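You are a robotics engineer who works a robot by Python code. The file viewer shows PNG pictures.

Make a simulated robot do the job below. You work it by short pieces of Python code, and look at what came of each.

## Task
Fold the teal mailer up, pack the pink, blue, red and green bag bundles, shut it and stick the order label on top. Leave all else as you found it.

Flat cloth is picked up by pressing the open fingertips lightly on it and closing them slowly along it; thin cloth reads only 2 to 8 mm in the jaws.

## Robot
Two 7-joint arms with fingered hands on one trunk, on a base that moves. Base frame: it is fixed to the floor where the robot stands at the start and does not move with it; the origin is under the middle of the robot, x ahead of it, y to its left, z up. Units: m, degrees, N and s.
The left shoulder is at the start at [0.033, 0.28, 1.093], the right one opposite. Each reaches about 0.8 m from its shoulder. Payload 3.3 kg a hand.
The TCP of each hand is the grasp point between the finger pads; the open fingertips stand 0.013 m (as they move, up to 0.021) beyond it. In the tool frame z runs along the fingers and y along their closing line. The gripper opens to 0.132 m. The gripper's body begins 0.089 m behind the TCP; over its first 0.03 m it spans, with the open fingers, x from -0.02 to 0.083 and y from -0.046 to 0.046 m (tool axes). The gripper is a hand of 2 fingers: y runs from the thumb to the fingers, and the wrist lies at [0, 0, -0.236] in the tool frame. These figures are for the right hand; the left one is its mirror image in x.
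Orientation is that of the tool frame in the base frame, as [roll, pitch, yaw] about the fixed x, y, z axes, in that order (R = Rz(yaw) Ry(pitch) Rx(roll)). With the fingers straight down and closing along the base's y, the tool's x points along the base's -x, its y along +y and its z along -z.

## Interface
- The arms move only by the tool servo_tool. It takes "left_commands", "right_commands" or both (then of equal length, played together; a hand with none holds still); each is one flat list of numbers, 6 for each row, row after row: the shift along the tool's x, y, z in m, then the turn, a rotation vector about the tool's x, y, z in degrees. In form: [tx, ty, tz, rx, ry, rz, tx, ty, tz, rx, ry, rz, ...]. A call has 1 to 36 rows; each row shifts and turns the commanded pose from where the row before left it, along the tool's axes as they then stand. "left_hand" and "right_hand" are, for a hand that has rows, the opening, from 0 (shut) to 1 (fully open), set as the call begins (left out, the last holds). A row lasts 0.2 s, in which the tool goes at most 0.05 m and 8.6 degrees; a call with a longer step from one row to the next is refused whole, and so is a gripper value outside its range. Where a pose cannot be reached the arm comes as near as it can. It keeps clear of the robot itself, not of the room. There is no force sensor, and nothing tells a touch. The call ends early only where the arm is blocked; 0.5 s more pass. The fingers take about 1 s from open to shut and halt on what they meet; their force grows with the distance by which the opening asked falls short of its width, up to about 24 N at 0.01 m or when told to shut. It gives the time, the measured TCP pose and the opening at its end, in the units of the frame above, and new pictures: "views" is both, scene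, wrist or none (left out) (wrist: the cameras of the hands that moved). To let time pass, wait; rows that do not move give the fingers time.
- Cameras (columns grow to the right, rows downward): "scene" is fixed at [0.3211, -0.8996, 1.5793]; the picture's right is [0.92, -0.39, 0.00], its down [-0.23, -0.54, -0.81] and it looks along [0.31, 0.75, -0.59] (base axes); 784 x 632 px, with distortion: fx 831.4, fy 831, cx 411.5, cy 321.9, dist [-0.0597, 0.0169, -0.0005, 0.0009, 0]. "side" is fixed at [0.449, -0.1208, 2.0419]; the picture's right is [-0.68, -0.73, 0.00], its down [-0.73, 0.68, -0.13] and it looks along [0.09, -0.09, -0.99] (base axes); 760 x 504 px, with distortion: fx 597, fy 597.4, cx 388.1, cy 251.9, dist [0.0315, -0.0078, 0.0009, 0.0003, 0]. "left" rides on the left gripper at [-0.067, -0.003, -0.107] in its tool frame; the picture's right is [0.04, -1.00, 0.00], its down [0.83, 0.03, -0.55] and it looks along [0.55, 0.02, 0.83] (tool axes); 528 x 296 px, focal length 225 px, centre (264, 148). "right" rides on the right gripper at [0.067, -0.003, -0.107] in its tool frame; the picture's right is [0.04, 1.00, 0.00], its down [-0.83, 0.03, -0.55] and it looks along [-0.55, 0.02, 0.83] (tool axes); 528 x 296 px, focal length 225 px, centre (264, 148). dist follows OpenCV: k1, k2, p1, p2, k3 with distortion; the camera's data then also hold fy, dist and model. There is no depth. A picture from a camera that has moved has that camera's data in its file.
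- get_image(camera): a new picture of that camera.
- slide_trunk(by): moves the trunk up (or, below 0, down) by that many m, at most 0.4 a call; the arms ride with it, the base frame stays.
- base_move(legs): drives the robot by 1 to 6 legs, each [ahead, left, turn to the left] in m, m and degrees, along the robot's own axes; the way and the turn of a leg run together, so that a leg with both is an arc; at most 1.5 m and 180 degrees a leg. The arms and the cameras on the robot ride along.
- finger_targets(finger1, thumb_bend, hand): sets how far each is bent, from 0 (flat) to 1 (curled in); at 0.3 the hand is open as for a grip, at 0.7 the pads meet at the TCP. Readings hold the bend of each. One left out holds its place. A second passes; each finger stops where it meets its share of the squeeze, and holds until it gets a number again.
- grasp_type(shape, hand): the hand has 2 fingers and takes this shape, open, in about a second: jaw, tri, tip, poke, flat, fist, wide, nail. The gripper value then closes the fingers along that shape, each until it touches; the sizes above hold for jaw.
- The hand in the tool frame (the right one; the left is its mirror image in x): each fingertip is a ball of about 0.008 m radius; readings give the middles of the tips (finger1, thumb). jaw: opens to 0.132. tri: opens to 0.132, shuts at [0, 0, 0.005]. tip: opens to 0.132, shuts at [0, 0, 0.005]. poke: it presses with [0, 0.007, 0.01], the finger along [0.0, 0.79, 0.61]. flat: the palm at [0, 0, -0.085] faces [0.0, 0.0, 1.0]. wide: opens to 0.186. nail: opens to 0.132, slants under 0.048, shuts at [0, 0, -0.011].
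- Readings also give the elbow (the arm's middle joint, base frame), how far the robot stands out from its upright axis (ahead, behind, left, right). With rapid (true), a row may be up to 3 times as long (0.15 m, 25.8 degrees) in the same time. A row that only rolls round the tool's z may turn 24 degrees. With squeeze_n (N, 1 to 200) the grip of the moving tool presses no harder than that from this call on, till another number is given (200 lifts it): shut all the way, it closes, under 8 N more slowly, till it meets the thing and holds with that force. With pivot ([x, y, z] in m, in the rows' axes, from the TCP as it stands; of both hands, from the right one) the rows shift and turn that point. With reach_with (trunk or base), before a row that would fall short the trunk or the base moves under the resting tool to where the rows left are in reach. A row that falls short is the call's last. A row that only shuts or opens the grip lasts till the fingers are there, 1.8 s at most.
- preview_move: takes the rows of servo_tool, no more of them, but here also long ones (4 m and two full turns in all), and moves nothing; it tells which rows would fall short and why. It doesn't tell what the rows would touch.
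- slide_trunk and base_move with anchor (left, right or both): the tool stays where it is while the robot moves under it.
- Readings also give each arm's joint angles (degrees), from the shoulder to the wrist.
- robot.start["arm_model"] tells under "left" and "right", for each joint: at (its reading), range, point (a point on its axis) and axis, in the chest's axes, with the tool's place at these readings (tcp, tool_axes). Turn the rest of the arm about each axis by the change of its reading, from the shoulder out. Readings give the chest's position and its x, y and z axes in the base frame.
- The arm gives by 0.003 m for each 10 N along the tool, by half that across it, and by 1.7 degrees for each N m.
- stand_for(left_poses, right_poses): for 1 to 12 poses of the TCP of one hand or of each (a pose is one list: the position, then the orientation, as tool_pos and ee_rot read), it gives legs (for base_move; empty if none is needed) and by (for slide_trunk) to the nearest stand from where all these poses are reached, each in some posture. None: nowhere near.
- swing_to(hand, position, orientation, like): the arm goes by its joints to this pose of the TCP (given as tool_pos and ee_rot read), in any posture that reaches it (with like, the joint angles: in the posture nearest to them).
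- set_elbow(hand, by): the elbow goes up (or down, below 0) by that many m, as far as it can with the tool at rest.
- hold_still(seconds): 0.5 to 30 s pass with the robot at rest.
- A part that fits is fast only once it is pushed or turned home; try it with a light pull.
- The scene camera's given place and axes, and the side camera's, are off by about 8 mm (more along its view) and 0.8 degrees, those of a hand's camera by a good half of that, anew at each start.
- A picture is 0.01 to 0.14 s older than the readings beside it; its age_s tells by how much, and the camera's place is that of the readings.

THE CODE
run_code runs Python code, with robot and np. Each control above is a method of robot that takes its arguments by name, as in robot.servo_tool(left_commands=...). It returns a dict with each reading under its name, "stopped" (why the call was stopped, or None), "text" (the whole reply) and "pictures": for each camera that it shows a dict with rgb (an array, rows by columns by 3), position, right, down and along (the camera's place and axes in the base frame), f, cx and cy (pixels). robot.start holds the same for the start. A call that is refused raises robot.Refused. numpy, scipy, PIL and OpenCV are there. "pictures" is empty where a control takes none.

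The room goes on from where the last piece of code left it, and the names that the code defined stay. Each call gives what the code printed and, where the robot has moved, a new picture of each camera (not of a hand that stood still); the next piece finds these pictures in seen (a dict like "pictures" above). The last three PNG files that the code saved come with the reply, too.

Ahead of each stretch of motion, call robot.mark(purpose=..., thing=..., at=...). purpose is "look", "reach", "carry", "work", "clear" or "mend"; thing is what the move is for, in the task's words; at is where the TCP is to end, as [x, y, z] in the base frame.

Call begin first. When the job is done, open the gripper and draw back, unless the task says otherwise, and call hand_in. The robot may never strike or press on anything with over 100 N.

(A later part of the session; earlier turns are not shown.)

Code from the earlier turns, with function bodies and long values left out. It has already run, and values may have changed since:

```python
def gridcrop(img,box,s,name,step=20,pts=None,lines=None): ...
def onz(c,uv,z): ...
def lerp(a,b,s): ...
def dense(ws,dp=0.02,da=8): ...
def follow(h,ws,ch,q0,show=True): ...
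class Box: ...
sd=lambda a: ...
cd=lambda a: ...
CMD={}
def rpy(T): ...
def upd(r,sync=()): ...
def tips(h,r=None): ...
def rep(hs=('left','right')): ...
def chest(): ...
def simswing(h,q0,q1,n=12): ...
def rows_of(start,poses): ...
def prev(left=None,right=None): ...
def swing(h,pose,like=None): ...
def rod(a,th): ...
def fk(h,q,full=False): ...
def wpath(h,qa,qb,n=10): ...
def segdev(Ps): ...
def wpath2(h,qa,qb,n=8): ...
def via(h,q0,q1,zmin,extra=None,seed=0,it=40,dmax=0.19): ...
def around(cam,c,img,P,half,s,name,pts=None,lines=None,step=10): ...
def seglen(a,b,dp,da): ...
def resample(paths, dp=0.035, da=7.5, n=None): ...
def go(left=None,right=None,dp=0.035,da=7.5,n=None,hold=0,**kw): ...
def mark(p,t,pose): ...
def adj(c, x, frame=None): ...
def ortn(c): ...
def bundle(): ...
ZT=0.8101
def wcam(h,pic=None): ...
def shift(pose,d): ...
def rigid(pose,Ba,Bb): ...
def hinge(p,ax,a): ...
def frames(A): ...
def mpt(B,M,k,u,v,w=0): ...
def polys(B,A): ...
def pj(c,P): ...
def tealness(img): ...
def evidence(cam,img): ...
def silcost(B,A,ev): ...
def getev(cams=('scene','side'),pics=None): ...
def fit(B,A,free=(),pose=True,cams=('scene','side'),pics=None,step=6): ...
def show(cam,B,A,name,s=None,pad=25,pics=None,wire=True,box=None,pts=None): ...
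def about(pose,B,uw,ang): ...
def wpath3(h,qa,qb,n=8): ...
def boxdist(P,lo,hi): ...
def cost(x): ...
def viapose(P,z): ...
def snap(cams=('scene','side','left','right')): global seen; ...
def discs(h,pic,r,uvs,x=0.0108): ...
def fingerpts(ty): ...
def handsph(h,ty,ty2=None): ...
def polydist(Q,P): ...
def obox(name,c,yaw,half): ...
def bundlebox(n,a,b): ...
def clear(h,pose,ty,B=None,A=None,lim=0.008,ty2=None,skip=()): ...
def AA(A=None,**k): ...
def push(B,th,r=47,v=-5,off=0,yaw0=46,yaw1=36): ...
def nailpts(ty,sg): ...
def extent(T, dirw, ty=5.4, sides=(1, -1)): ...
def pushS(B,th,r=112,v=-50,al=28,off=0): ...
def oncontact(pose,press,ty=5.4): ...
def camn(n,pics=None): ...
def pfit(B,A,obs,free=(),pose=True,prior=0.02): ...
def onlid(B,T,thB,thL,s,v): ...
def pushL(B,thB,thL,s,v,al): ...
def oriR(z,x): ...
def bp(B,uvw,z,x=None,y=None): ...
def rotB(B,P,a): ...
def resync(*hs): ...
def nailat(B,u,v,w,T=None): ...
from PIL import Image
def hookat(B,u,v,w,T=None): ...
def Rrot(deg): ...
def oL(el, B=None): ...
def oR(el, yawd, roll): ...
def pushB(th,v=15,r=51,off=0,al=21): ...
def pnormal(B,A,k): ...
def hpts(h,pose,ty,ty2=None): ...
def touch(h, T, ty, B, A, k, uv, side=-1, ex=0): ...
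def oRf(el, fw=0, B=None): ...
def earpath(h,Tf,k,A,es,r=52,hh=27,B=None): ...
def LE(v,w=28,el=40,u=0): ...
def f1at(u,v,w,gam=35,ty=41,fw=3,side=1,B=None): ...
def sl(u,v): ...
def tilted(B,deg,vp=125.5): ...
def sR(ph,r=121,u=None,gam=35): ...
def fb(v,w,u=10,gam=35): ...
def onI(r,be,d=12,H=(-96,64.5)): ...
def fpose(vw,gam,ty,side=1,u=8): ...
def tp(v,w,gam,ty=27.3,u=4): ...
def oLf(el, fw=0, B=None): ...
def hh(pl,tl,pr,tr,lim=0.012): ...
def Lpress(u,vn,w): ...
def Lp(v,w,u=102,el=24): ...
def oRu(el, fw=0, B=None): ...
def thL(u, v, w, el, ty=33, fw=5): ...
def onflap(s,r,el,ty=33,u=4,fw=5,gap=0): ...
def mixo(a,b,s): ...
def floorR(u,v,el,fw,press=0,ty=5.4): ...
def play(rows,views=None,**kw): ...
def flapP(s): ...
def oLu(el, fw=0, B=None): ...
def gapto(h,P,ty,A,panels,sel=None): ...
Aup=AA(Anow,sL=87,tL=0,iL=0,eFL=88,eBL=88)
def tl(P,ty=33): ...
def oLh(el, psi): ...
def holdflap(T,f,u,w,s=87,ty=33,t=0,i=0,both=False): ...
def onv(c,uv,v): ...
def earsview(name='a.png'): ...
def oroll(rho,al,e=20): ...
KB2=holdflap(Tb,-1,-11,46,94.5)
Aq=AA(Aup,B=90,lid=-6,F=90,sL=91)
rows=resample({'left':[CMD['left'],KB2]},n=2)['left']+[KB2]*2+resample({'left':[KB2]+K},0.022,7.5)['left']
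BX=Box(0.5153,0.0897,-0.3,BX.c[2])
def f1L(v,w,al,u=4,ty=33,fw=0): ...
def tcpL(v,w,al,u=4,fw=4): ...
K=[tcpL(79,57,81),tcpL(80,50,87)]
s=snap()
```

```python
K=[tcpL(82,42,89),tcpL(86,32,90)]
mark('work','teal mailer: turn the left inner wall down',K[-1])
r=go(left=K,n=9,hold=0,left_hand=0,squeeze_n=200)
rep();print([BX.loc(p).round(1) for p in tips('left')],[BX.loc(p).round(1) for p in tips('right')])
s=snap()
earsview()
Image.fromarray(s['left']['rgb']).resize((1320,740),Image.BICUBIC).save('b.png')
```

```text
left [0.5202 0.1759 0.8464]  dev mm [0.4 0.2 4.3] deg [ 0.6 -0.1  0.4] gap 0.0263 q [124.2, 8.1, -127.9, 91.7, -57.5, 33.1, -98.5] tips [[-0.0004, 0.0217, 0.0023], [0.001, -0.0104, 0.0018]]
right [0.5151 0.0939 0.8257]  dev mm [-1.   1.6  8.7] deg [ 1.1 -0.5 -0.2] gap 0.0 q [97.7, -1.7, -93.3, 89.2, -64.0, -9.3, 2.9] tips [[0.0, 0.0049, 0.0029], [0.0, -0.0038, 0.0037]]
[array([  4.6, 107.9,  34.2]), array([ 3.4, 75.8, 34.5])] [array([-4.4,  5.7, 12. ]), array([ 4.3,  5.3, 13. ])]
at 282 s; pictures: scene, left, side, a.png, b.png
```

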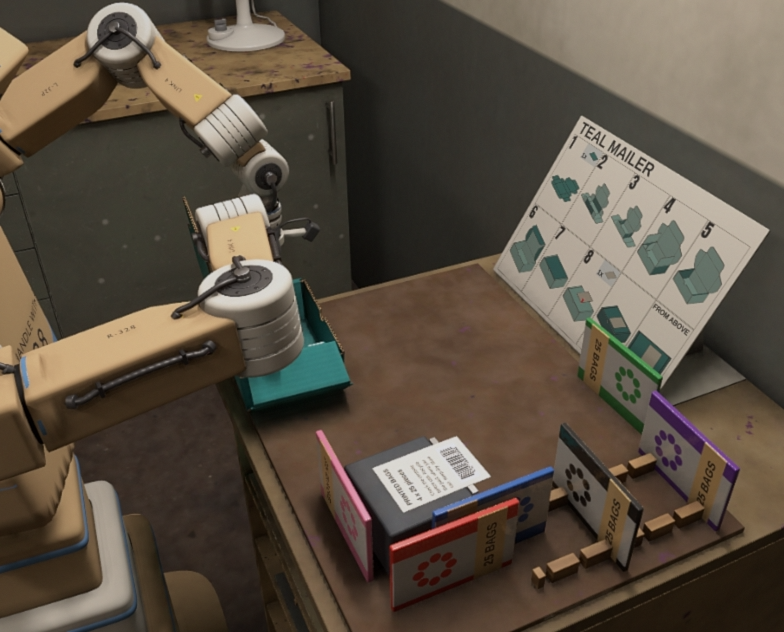

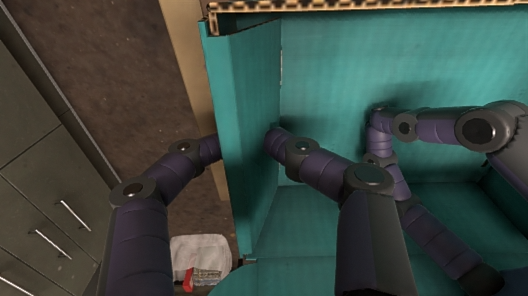

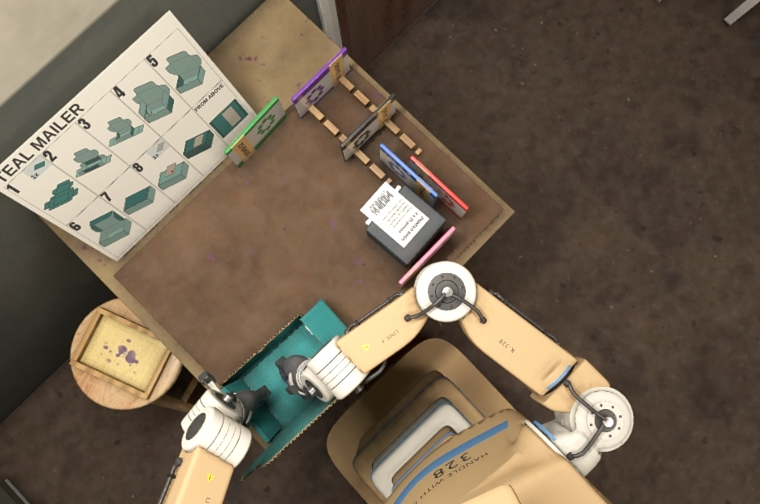

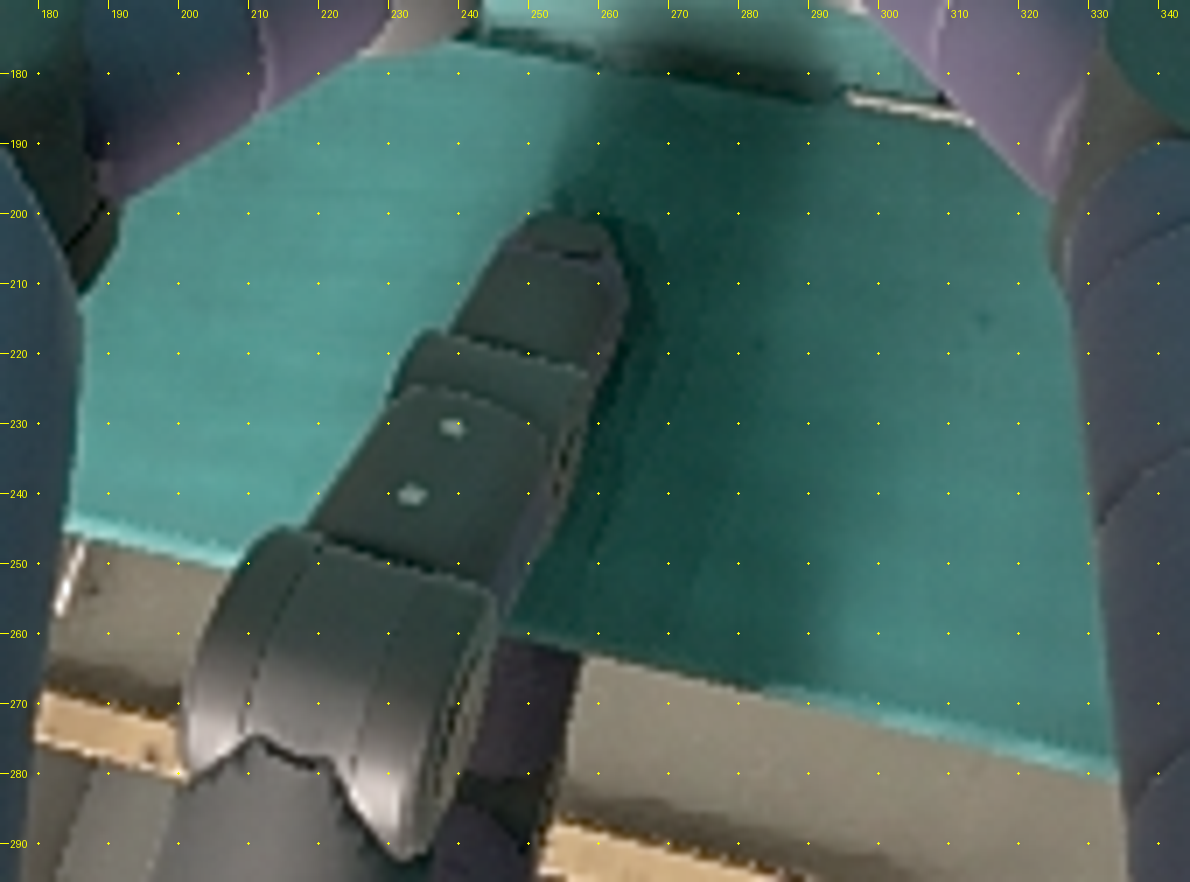

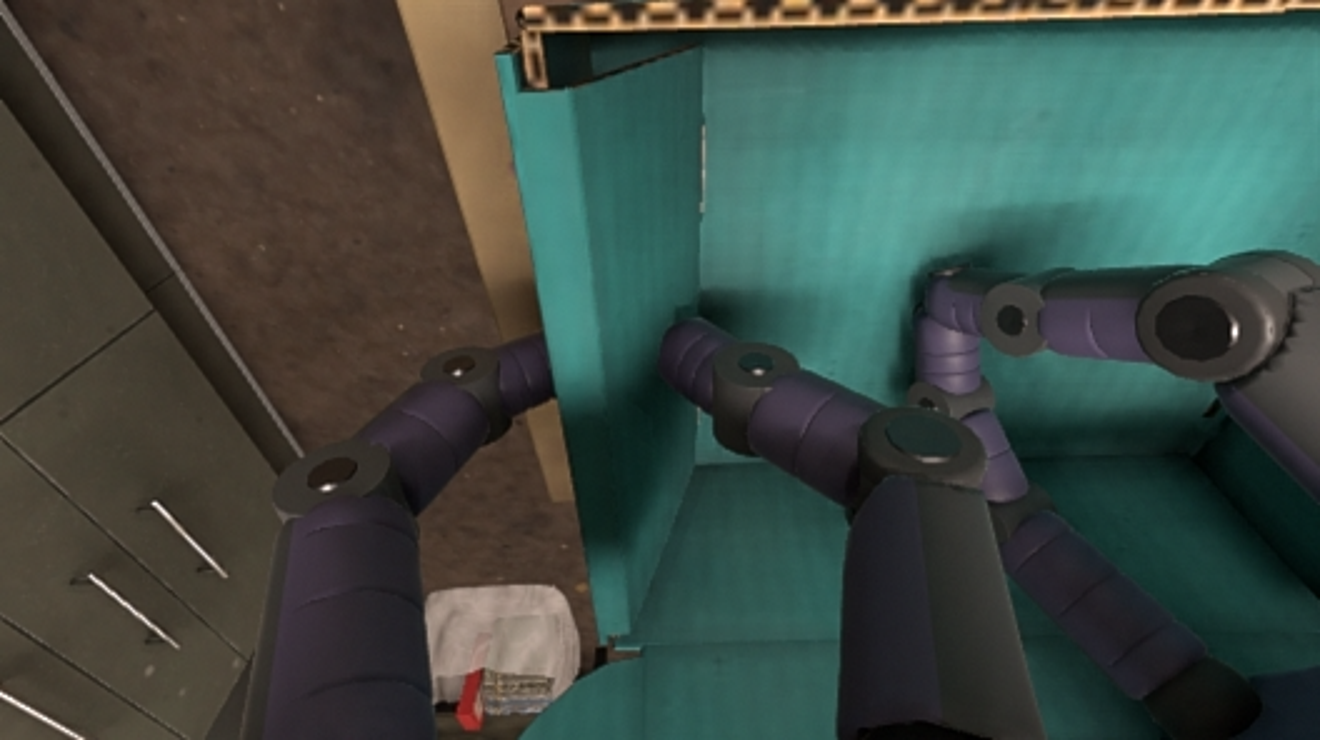

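```python
K=[tcpL(91,23,90),tcpL(97,20,90)]
mark('work','teal mailer: press the left inner wall out against the ears',K[-1])
r=go(left=K,n=7,hold=2,left_hand=0,squeeze_n=200)
rep();print([BX.loc(p).round(1) for p in tips('left')],[BX.loc(p).round(1) for p in tips('right')])
s=snap()
earsview()
gridcrop(s['left']['rgb'],(190,0,340,280),4.5,'b.png')
```

```text
left [0.5197 0.1791 0.845 ]  dev mm [-0.1 -7.6 14.9] deg [-0.1 -0.3  0.1] gap 0.0275 q [123.3, 10.1, -126.5, 92.2, -58.7, 31.7, -100.1] tips [[-0.0001, 0.0186, 0.001], [-0.0003, -0.0107, 0.0003]]
right [0.515  0.0939 0.8256]  dev mm [-1.1  1.6  8.6] deg [ 1.4 -0.5 -0.1] gap 0.0 q [97.8, -1.8, -93.2, 88.8, -63.9, -9.0, 2.6] tips [[0.0, 0.0049, 0.0029], [0.0001, -0.0052, 0.0036]]
[array([  3.9, 108. ,  33.9]), array([ 4.2, 78.7, 34.6])] [array([-4.5,  5.7, 11.9]), array([ 5.5,  5.1, 13.3])]
at 284 s; pictures: scene, left, side, a.png, b.png
```

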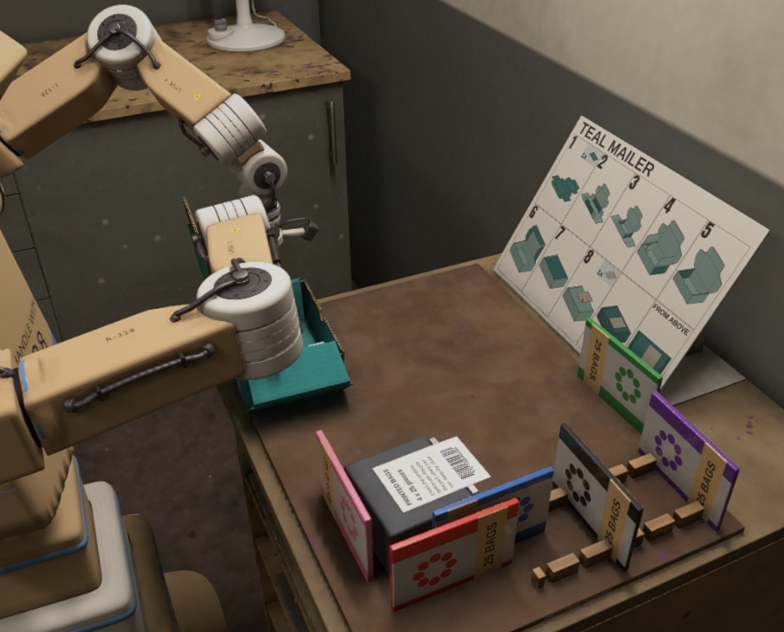

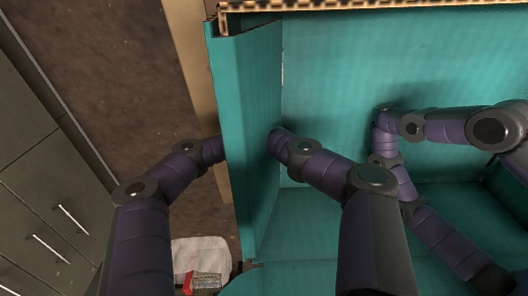

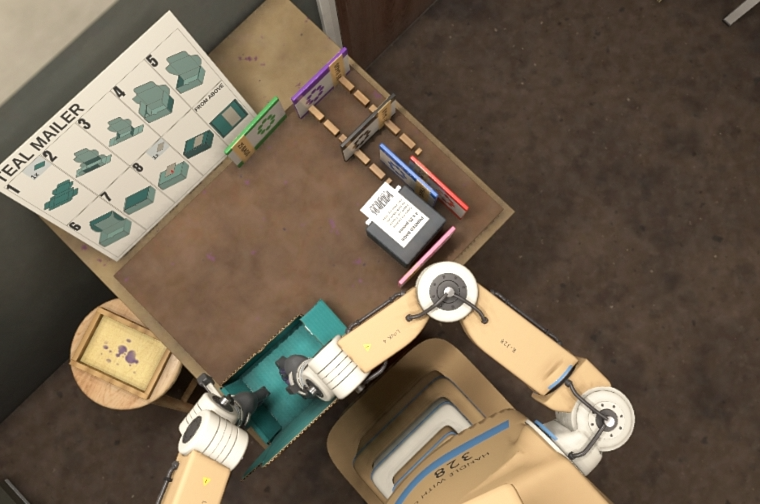

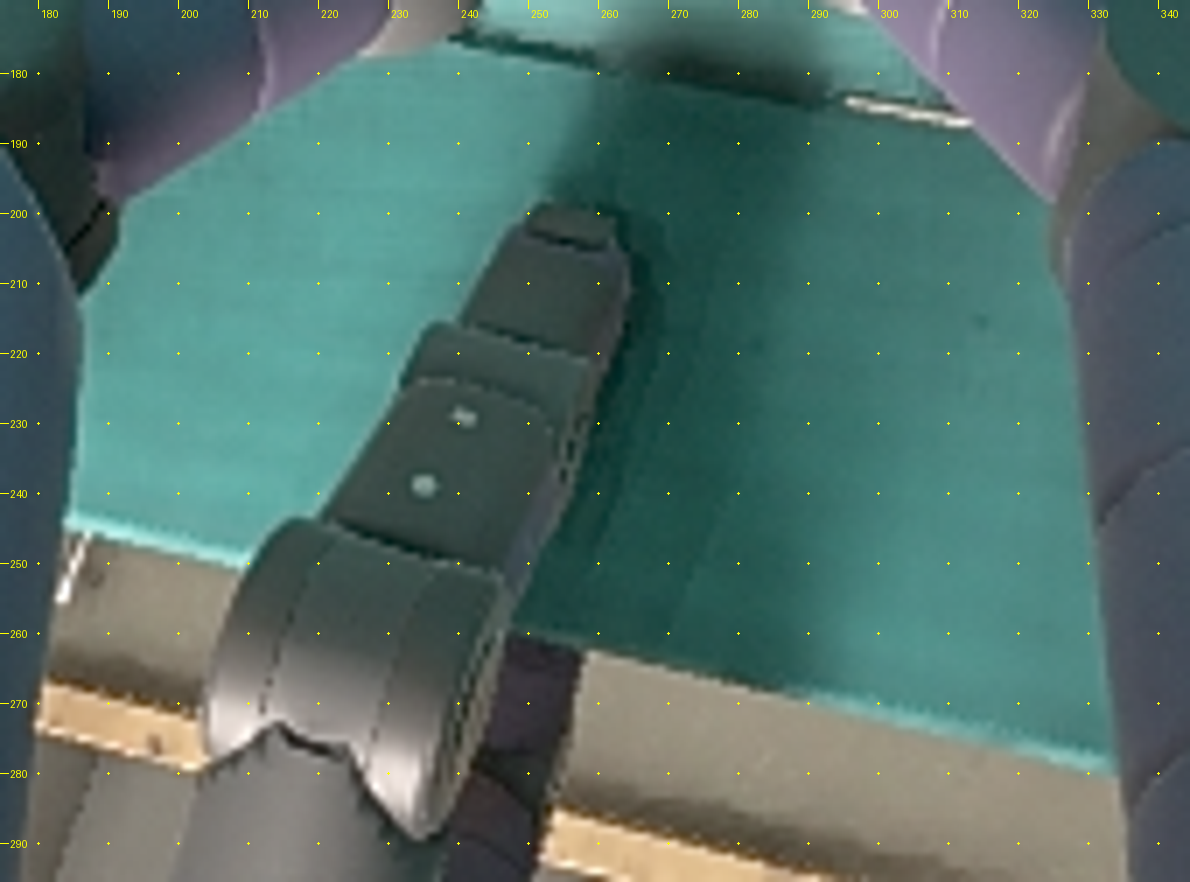

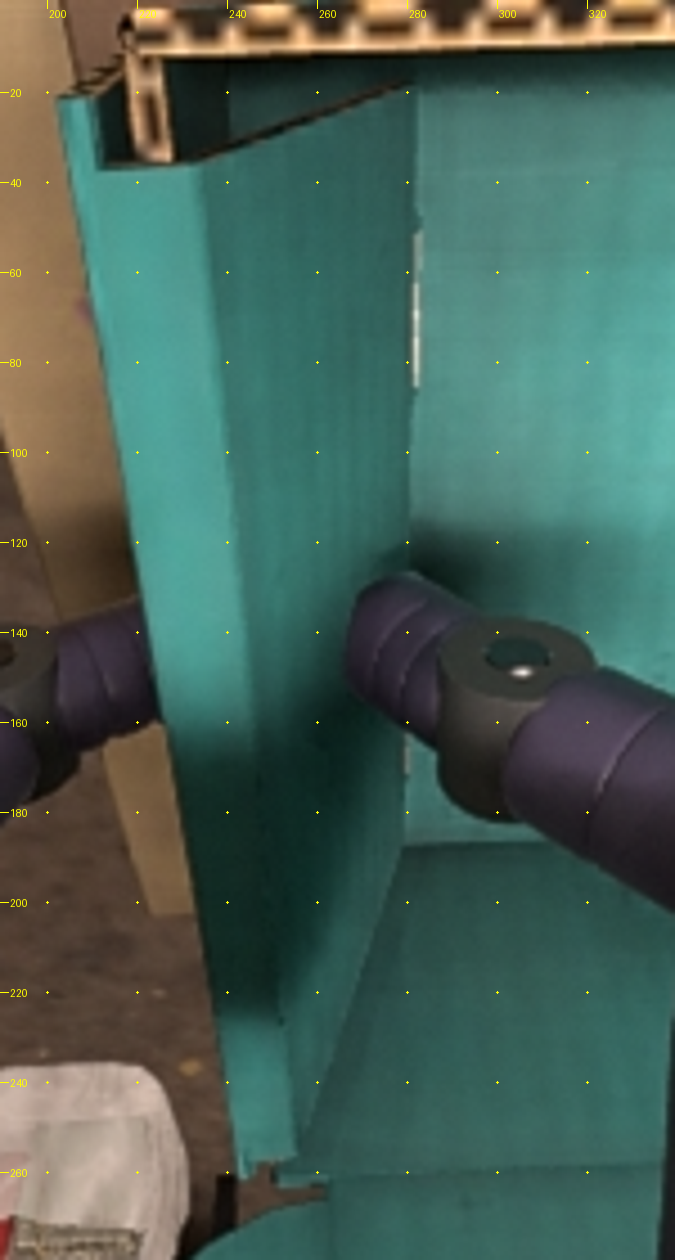

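```python
c=wcam('left',seen['left']);print('cam',BX.loc(c['pos']).round(1))
for nm,uv,w in [('outer top front',(202.5,21),63.3),('strip inner front',(233,35.5),62),('foot front',(282,17),2),('tab',(282.5,52),0),('tab',(282,85),0),('foot back',(279.5,187),2)]:
    print(nm,BX.loc(onz(c,uv,ZT+w/1000)).round(1))
K=[tcpL(89,33,90),tcpL(88,33,90),tcpL(88,22,90)]
mark('mend','teal mailer: regrip the left inner wall lower',K[-1])
rows=[lerp(CMD['left'],K[0],0.6),K[0],K[1],K[1],lerp(K[1],K[2],0.5),K[2]]
r=play({'left':rows},left_hand=0.17,squeeze_n=200)
rep();print([BX.loc(p).round(1) for p in tips('left')],[BX.loc(p).round(1) for p in tips('right')])
s=snap()
earsview()
gridcrop(s['left']['rgb'],(190,0,340,280),4.5,'b.png')
```

```text
cam [ 80.3  84.3 138.8]
outer top front [ 70.9 102.2  63.3]
strip inner front [66.4 93.9 62. ]
foot front [63.2 74.4  2. ]
tab [45.1 73.9  0. ]
tab [25.1 74.1  0. ]
foot back [-66.8  76.1   2. ]
left [0.52   0.1767 0.8367]  dev mm [ 0.2 -1.   4.6] deg [ 0.3 -0.   0.3] gap 0.0324 q [122.3, 9.1, -126.3, 91.9, -58.8, 31.0, -99.3] tips [[0.0007, 0.0222, 0.0013], [0.0, -0.0137, 0.0011]]
right [0.5151 0.0939 0.8256]  dev mm [-1.   1.6  8.6] deg [ 1.1 -0.5 -0.1] gap 0.0 q [98.0, -1.7, -93.1, 89.4, -64.3, -9.2, 3.2] tips [[0.0, 0.0049, 0.0029], [0.0002, -0.0039, 0.0039]]
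[array([  3.3, 109.2,  25.5]), array([ 4.2, 73.3, 25.4])] [array([-4.4,  5.7, 11.9]), array([ 4.4,  5.2, 12.7])]
at 286 s; pictures: scene, left, side, a.png, b.png
```

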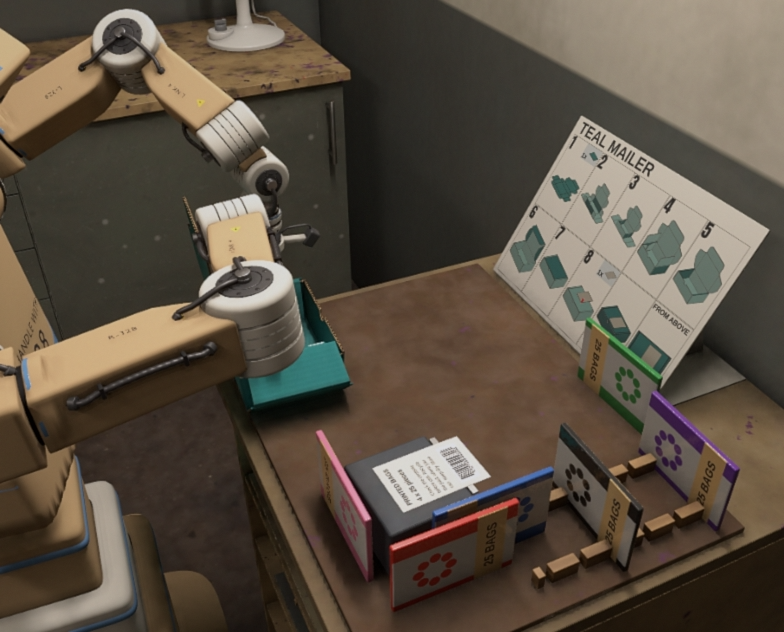

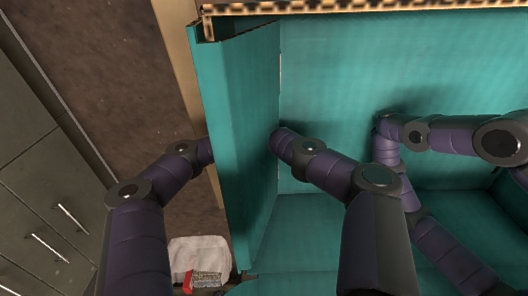

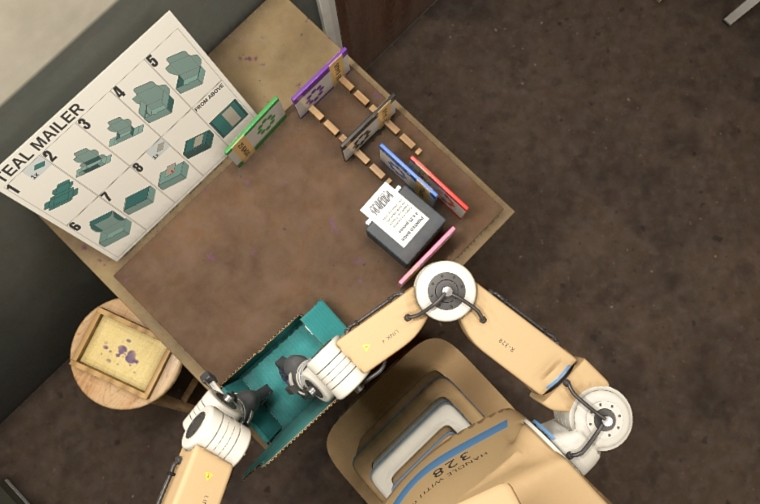

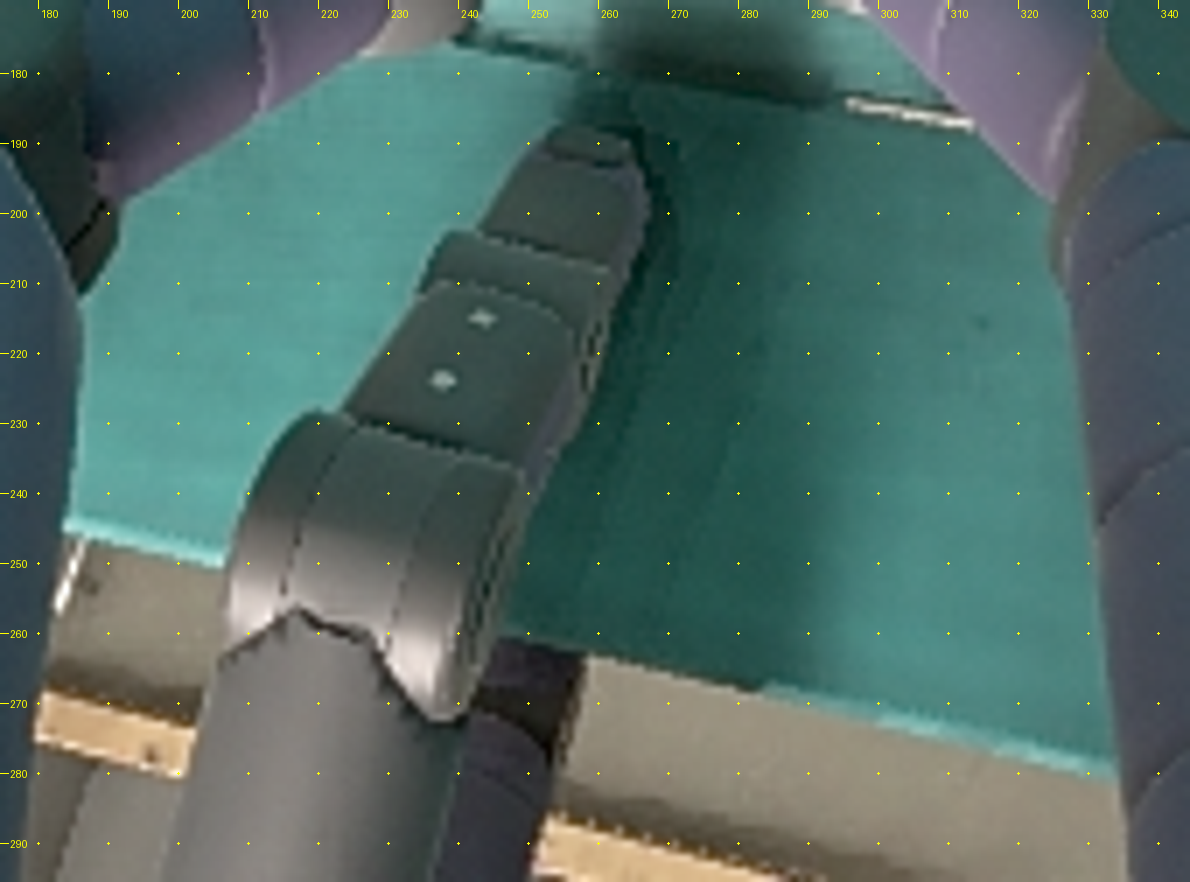

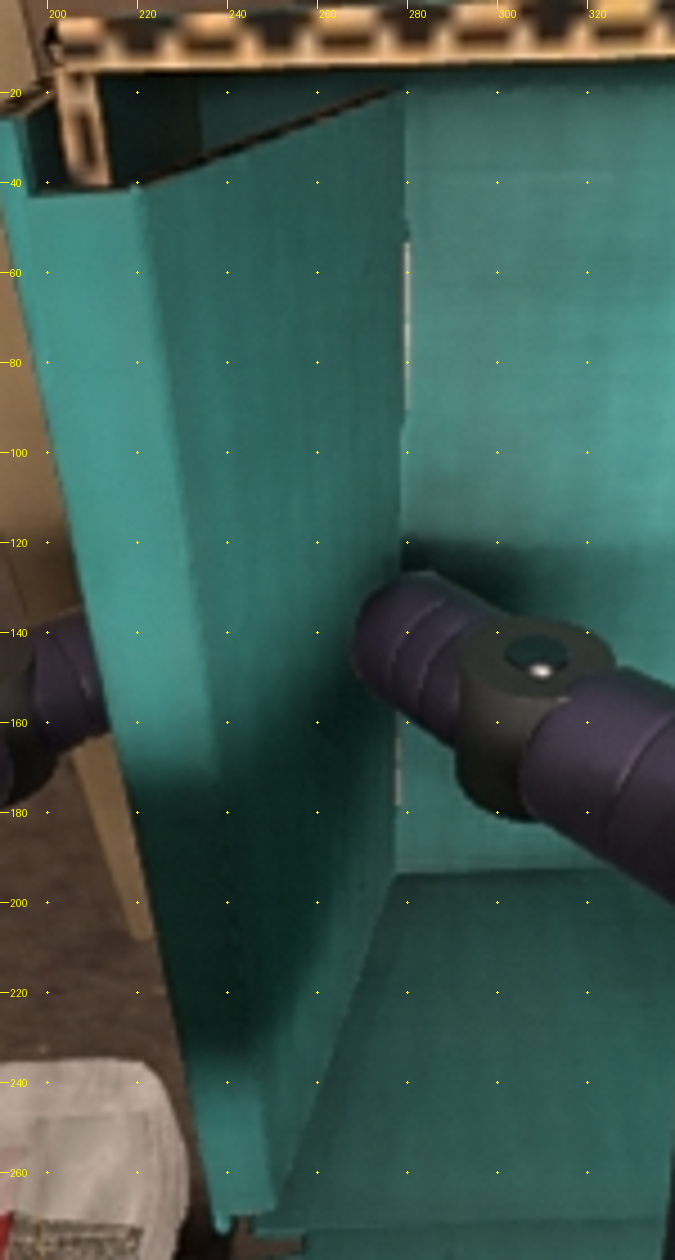

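```python
K=[tcpL(89,29,88),tcpL(92,32,84),tcpL(96,32.5,82)]
mark('work','teal mailer: press the left inner wall out against the ears',K[-1])
r=go(left=K,n=8,hold=1,left_hand=0,squeeze_n=200)
rep();print([BX.loc(p).round(1) for p in tips('left')],[BX.loc(p).round(1) for p in tips('right')])
s=snap()
earsview()
gridcrop(s['left']['rgb'],(190,0,340,280),4.5,'b.png')
```

```text
left [0.52   0.1841 0.8405]  dev mm [ 0.2 -1.6 -2.1] deg [ 0.4 -0.1 -0.1] gap 0.0119 q [122.2, 18.4, -124.9, 96.5, -54.7, 29.4, -101.8] tips [[0.0005, 0.0143, 0.0041], [0.0008, -0.0064, 0.0024]]
right [0.5151 0.094  0.8258]  dev mm [-1.   1.7  8.8] deg [ 1.1 -0.4 -0.1] gap 0.0 q [98.1, -1.7, -93.0, 89.7, -64.4, -9.2, 3.4] tips [[0.0, 0.0049, 0.0029], [0.0002, -0.0039, 0.0039]]
[array([  3.4, 108.1,  24.5]), array([ 3.2, 87.8, 28.9])] [array([-4.4,  5.8, 12.1]), array([ 4.4,  5.3, 12.9])]
at 288 s; pictures: scene, left, side, a.png, b.png
```

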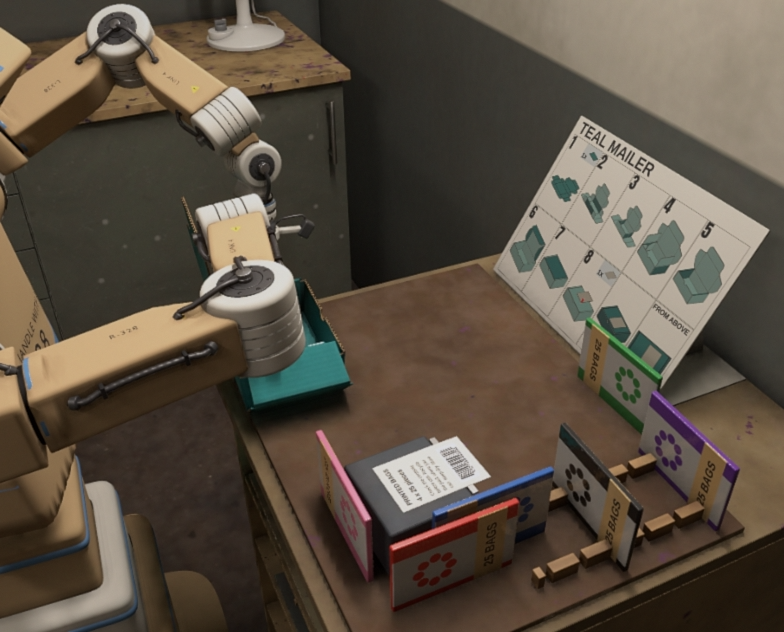

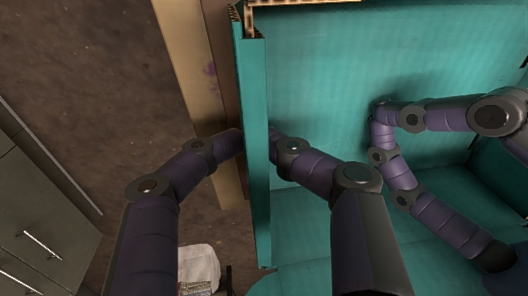

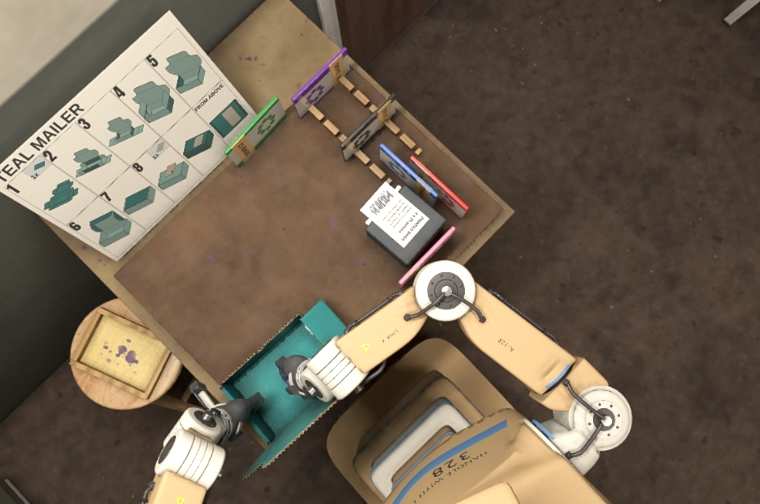

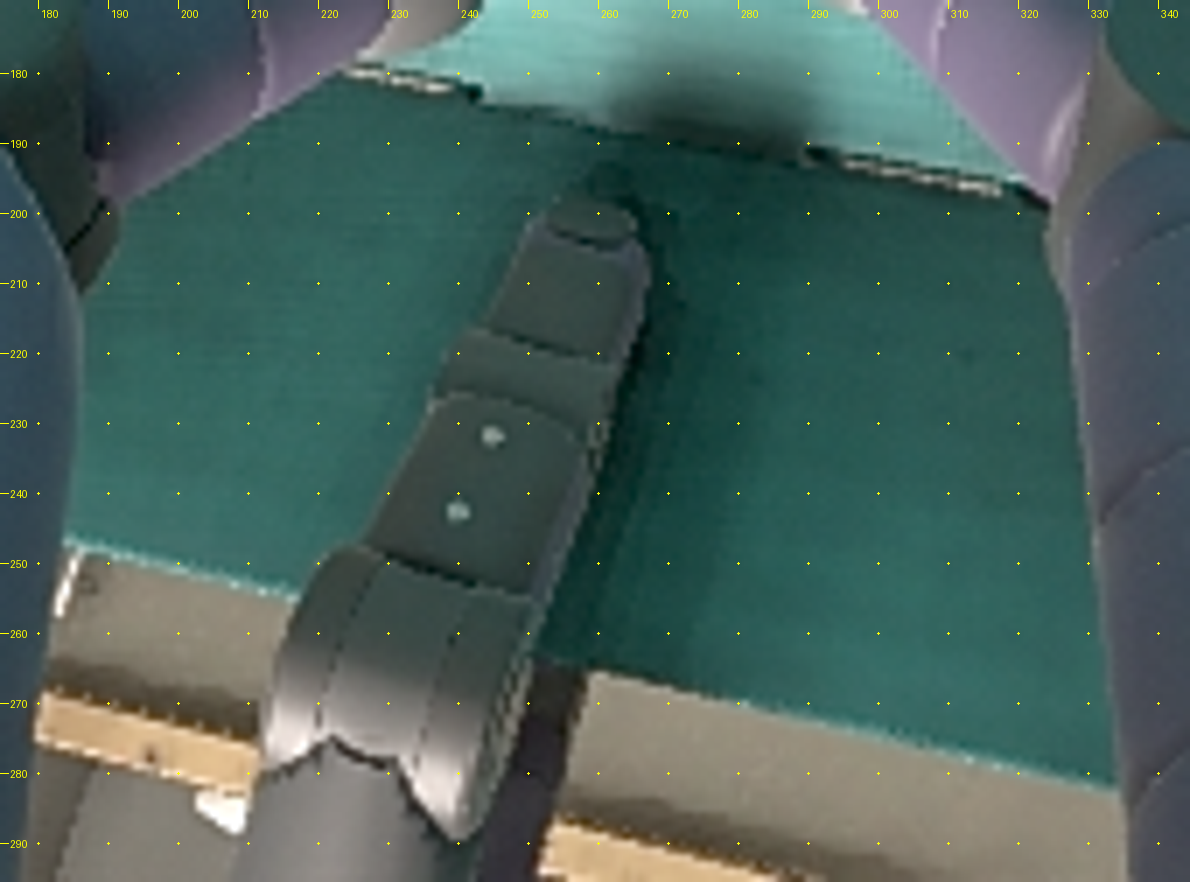

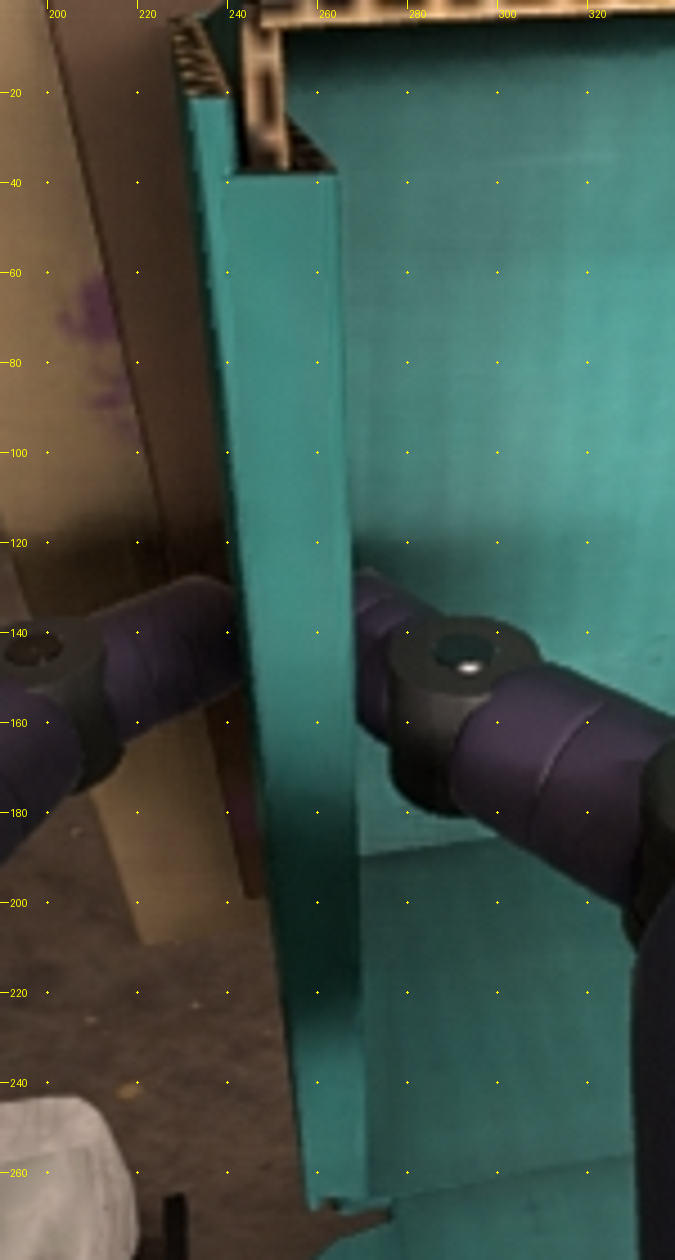

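```python
img0=seen['right']['rgb'].copy()
K=[tcpL(96.5,27,88),tcpL(97,22.5,92)]
mark('work','teal mailer: press the left inner wall down into the slots',K[-1])
r=go(left=K,n=5,hold=1)
rep();print([BX.loc(p).round(1) for p in tips('left')],[BX.loc(p).round(1) for p in tips('right')])
s=snap()
g=lambda im:np.clip((im/255.)**0.7*255,0,255).astype(np.uint8)
Image.fromarray(np.vstack([g(img0)[170:290,200:340],g(s['right']['rgb'])[170:290,200:340]])).resize((840,1440),Image.BICUBIC).save('a.png')
gridcrop(s['left']['rgb'],(190,0,340,280),4.5,'b.png')
```

```text
left [0.5196 0.1847 0.8383]  dev mm [-0.2 -2.   5.7] deg [ 0.3  0.  -0.4] gap 0.0122 q [122.6, 8.3, -126.9, 91.6, -60.1, 31.1, -100.1] tips [[0.0005, 0.0143, 0.0041], [0.0002, -0.0048, 0.0016]]
right [0.5152 0.094  0.8256]  dev mm [-0.9  1.7  8.6] deg [ 1.3 -0.6 -0.2] gap 0.0 q [98.0, -1.8, -93.1, 89.3, -64.2, -9.2, 3.1] tips [[0.0, 0.0049, 0.0029], [-0.0001, -0.0048, 0.004]]
[array([  3.1, 109.5,  24.7]), array([ 3.5, 90.3, 26.4])] [array([-4.3,  5.8, 11.9]), array([ 5.4,  5.5, 12.9])]
at 289 s; pictures: scene, left, side, a.png, b.png
```

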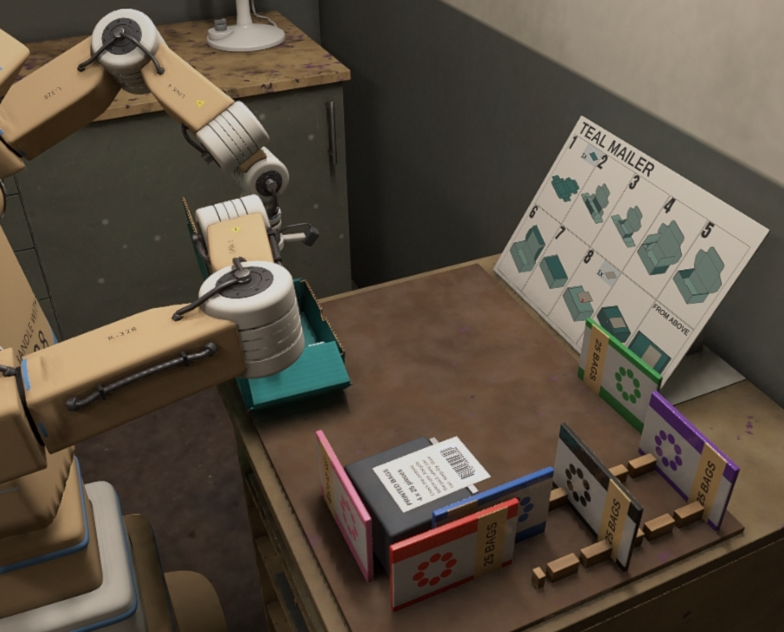

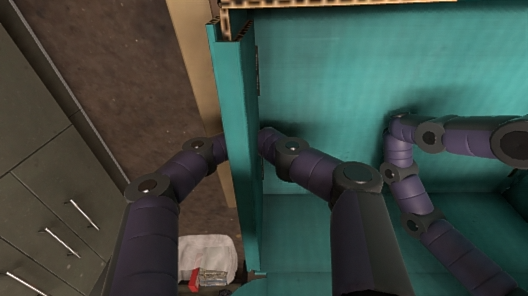

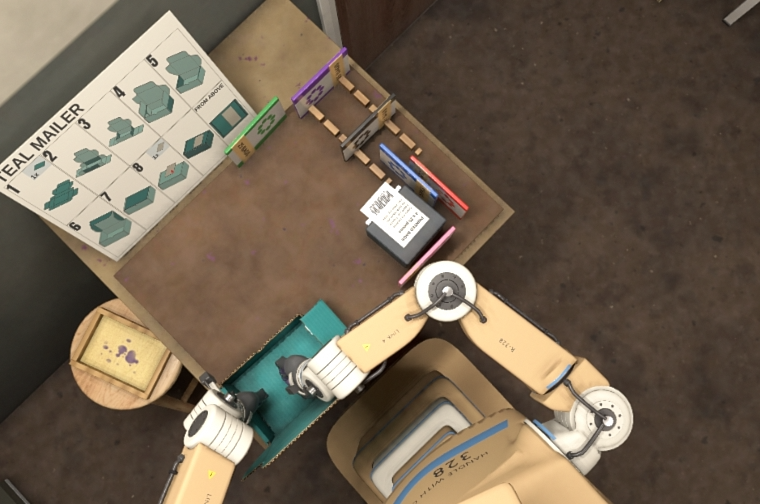

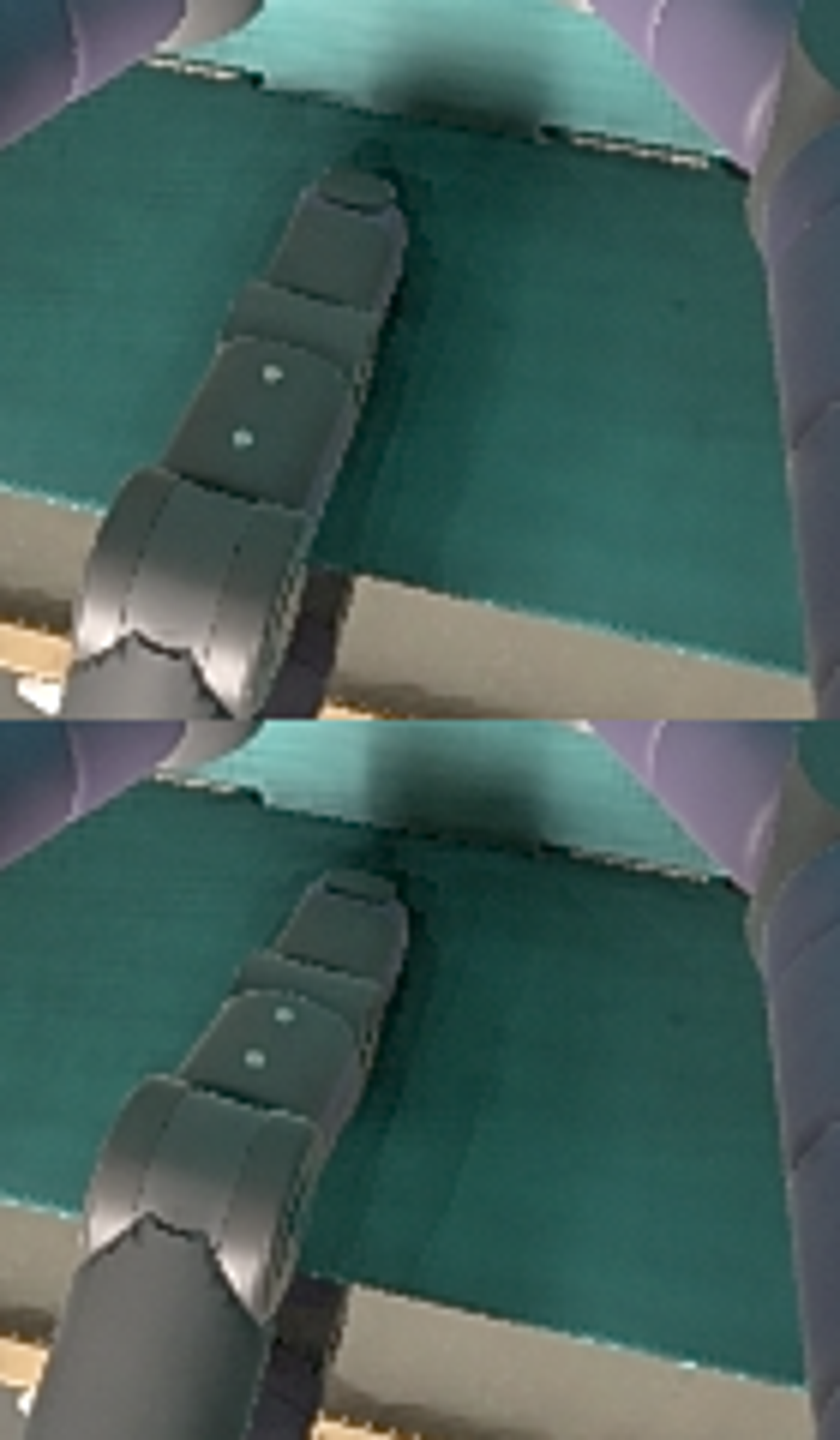

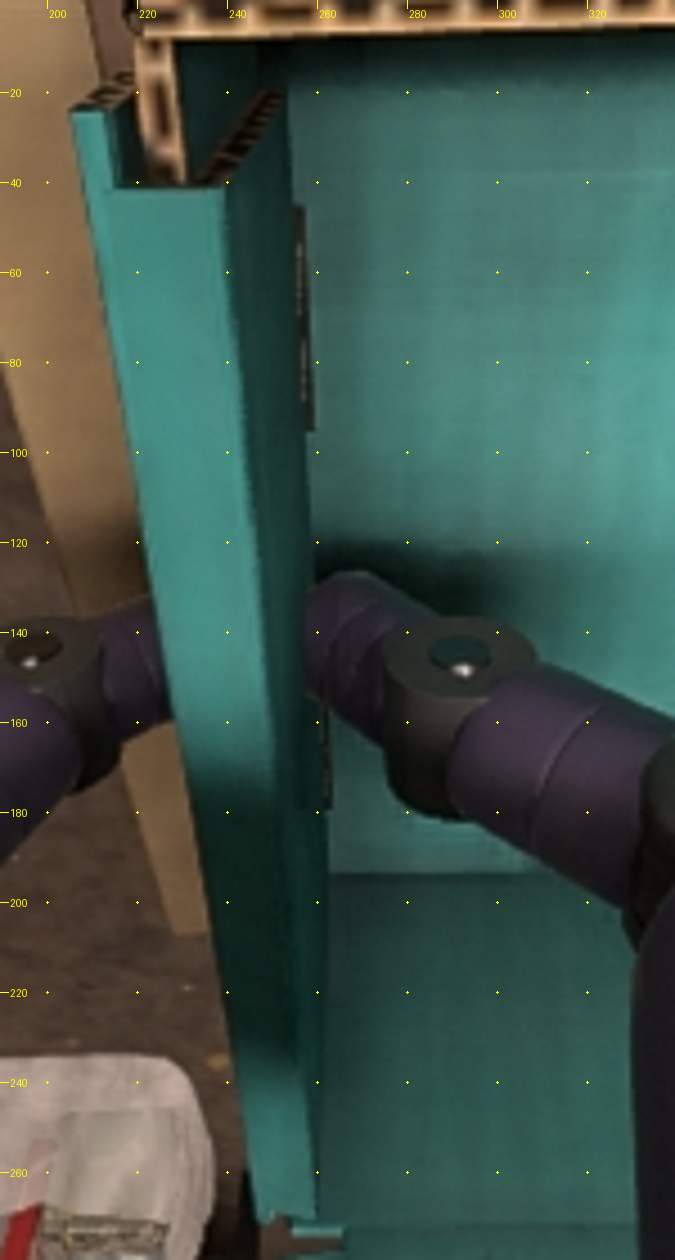

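```python
gridcrop(seen['scene']['rgb'],(225,320,365,420),8,'a.png',step=10)
gridcrop(seen['side']['rgb'],(280,285,360,365),12,'b.png',step=10)
```

```text
at 289 s; pictures: a.png, b.png
```

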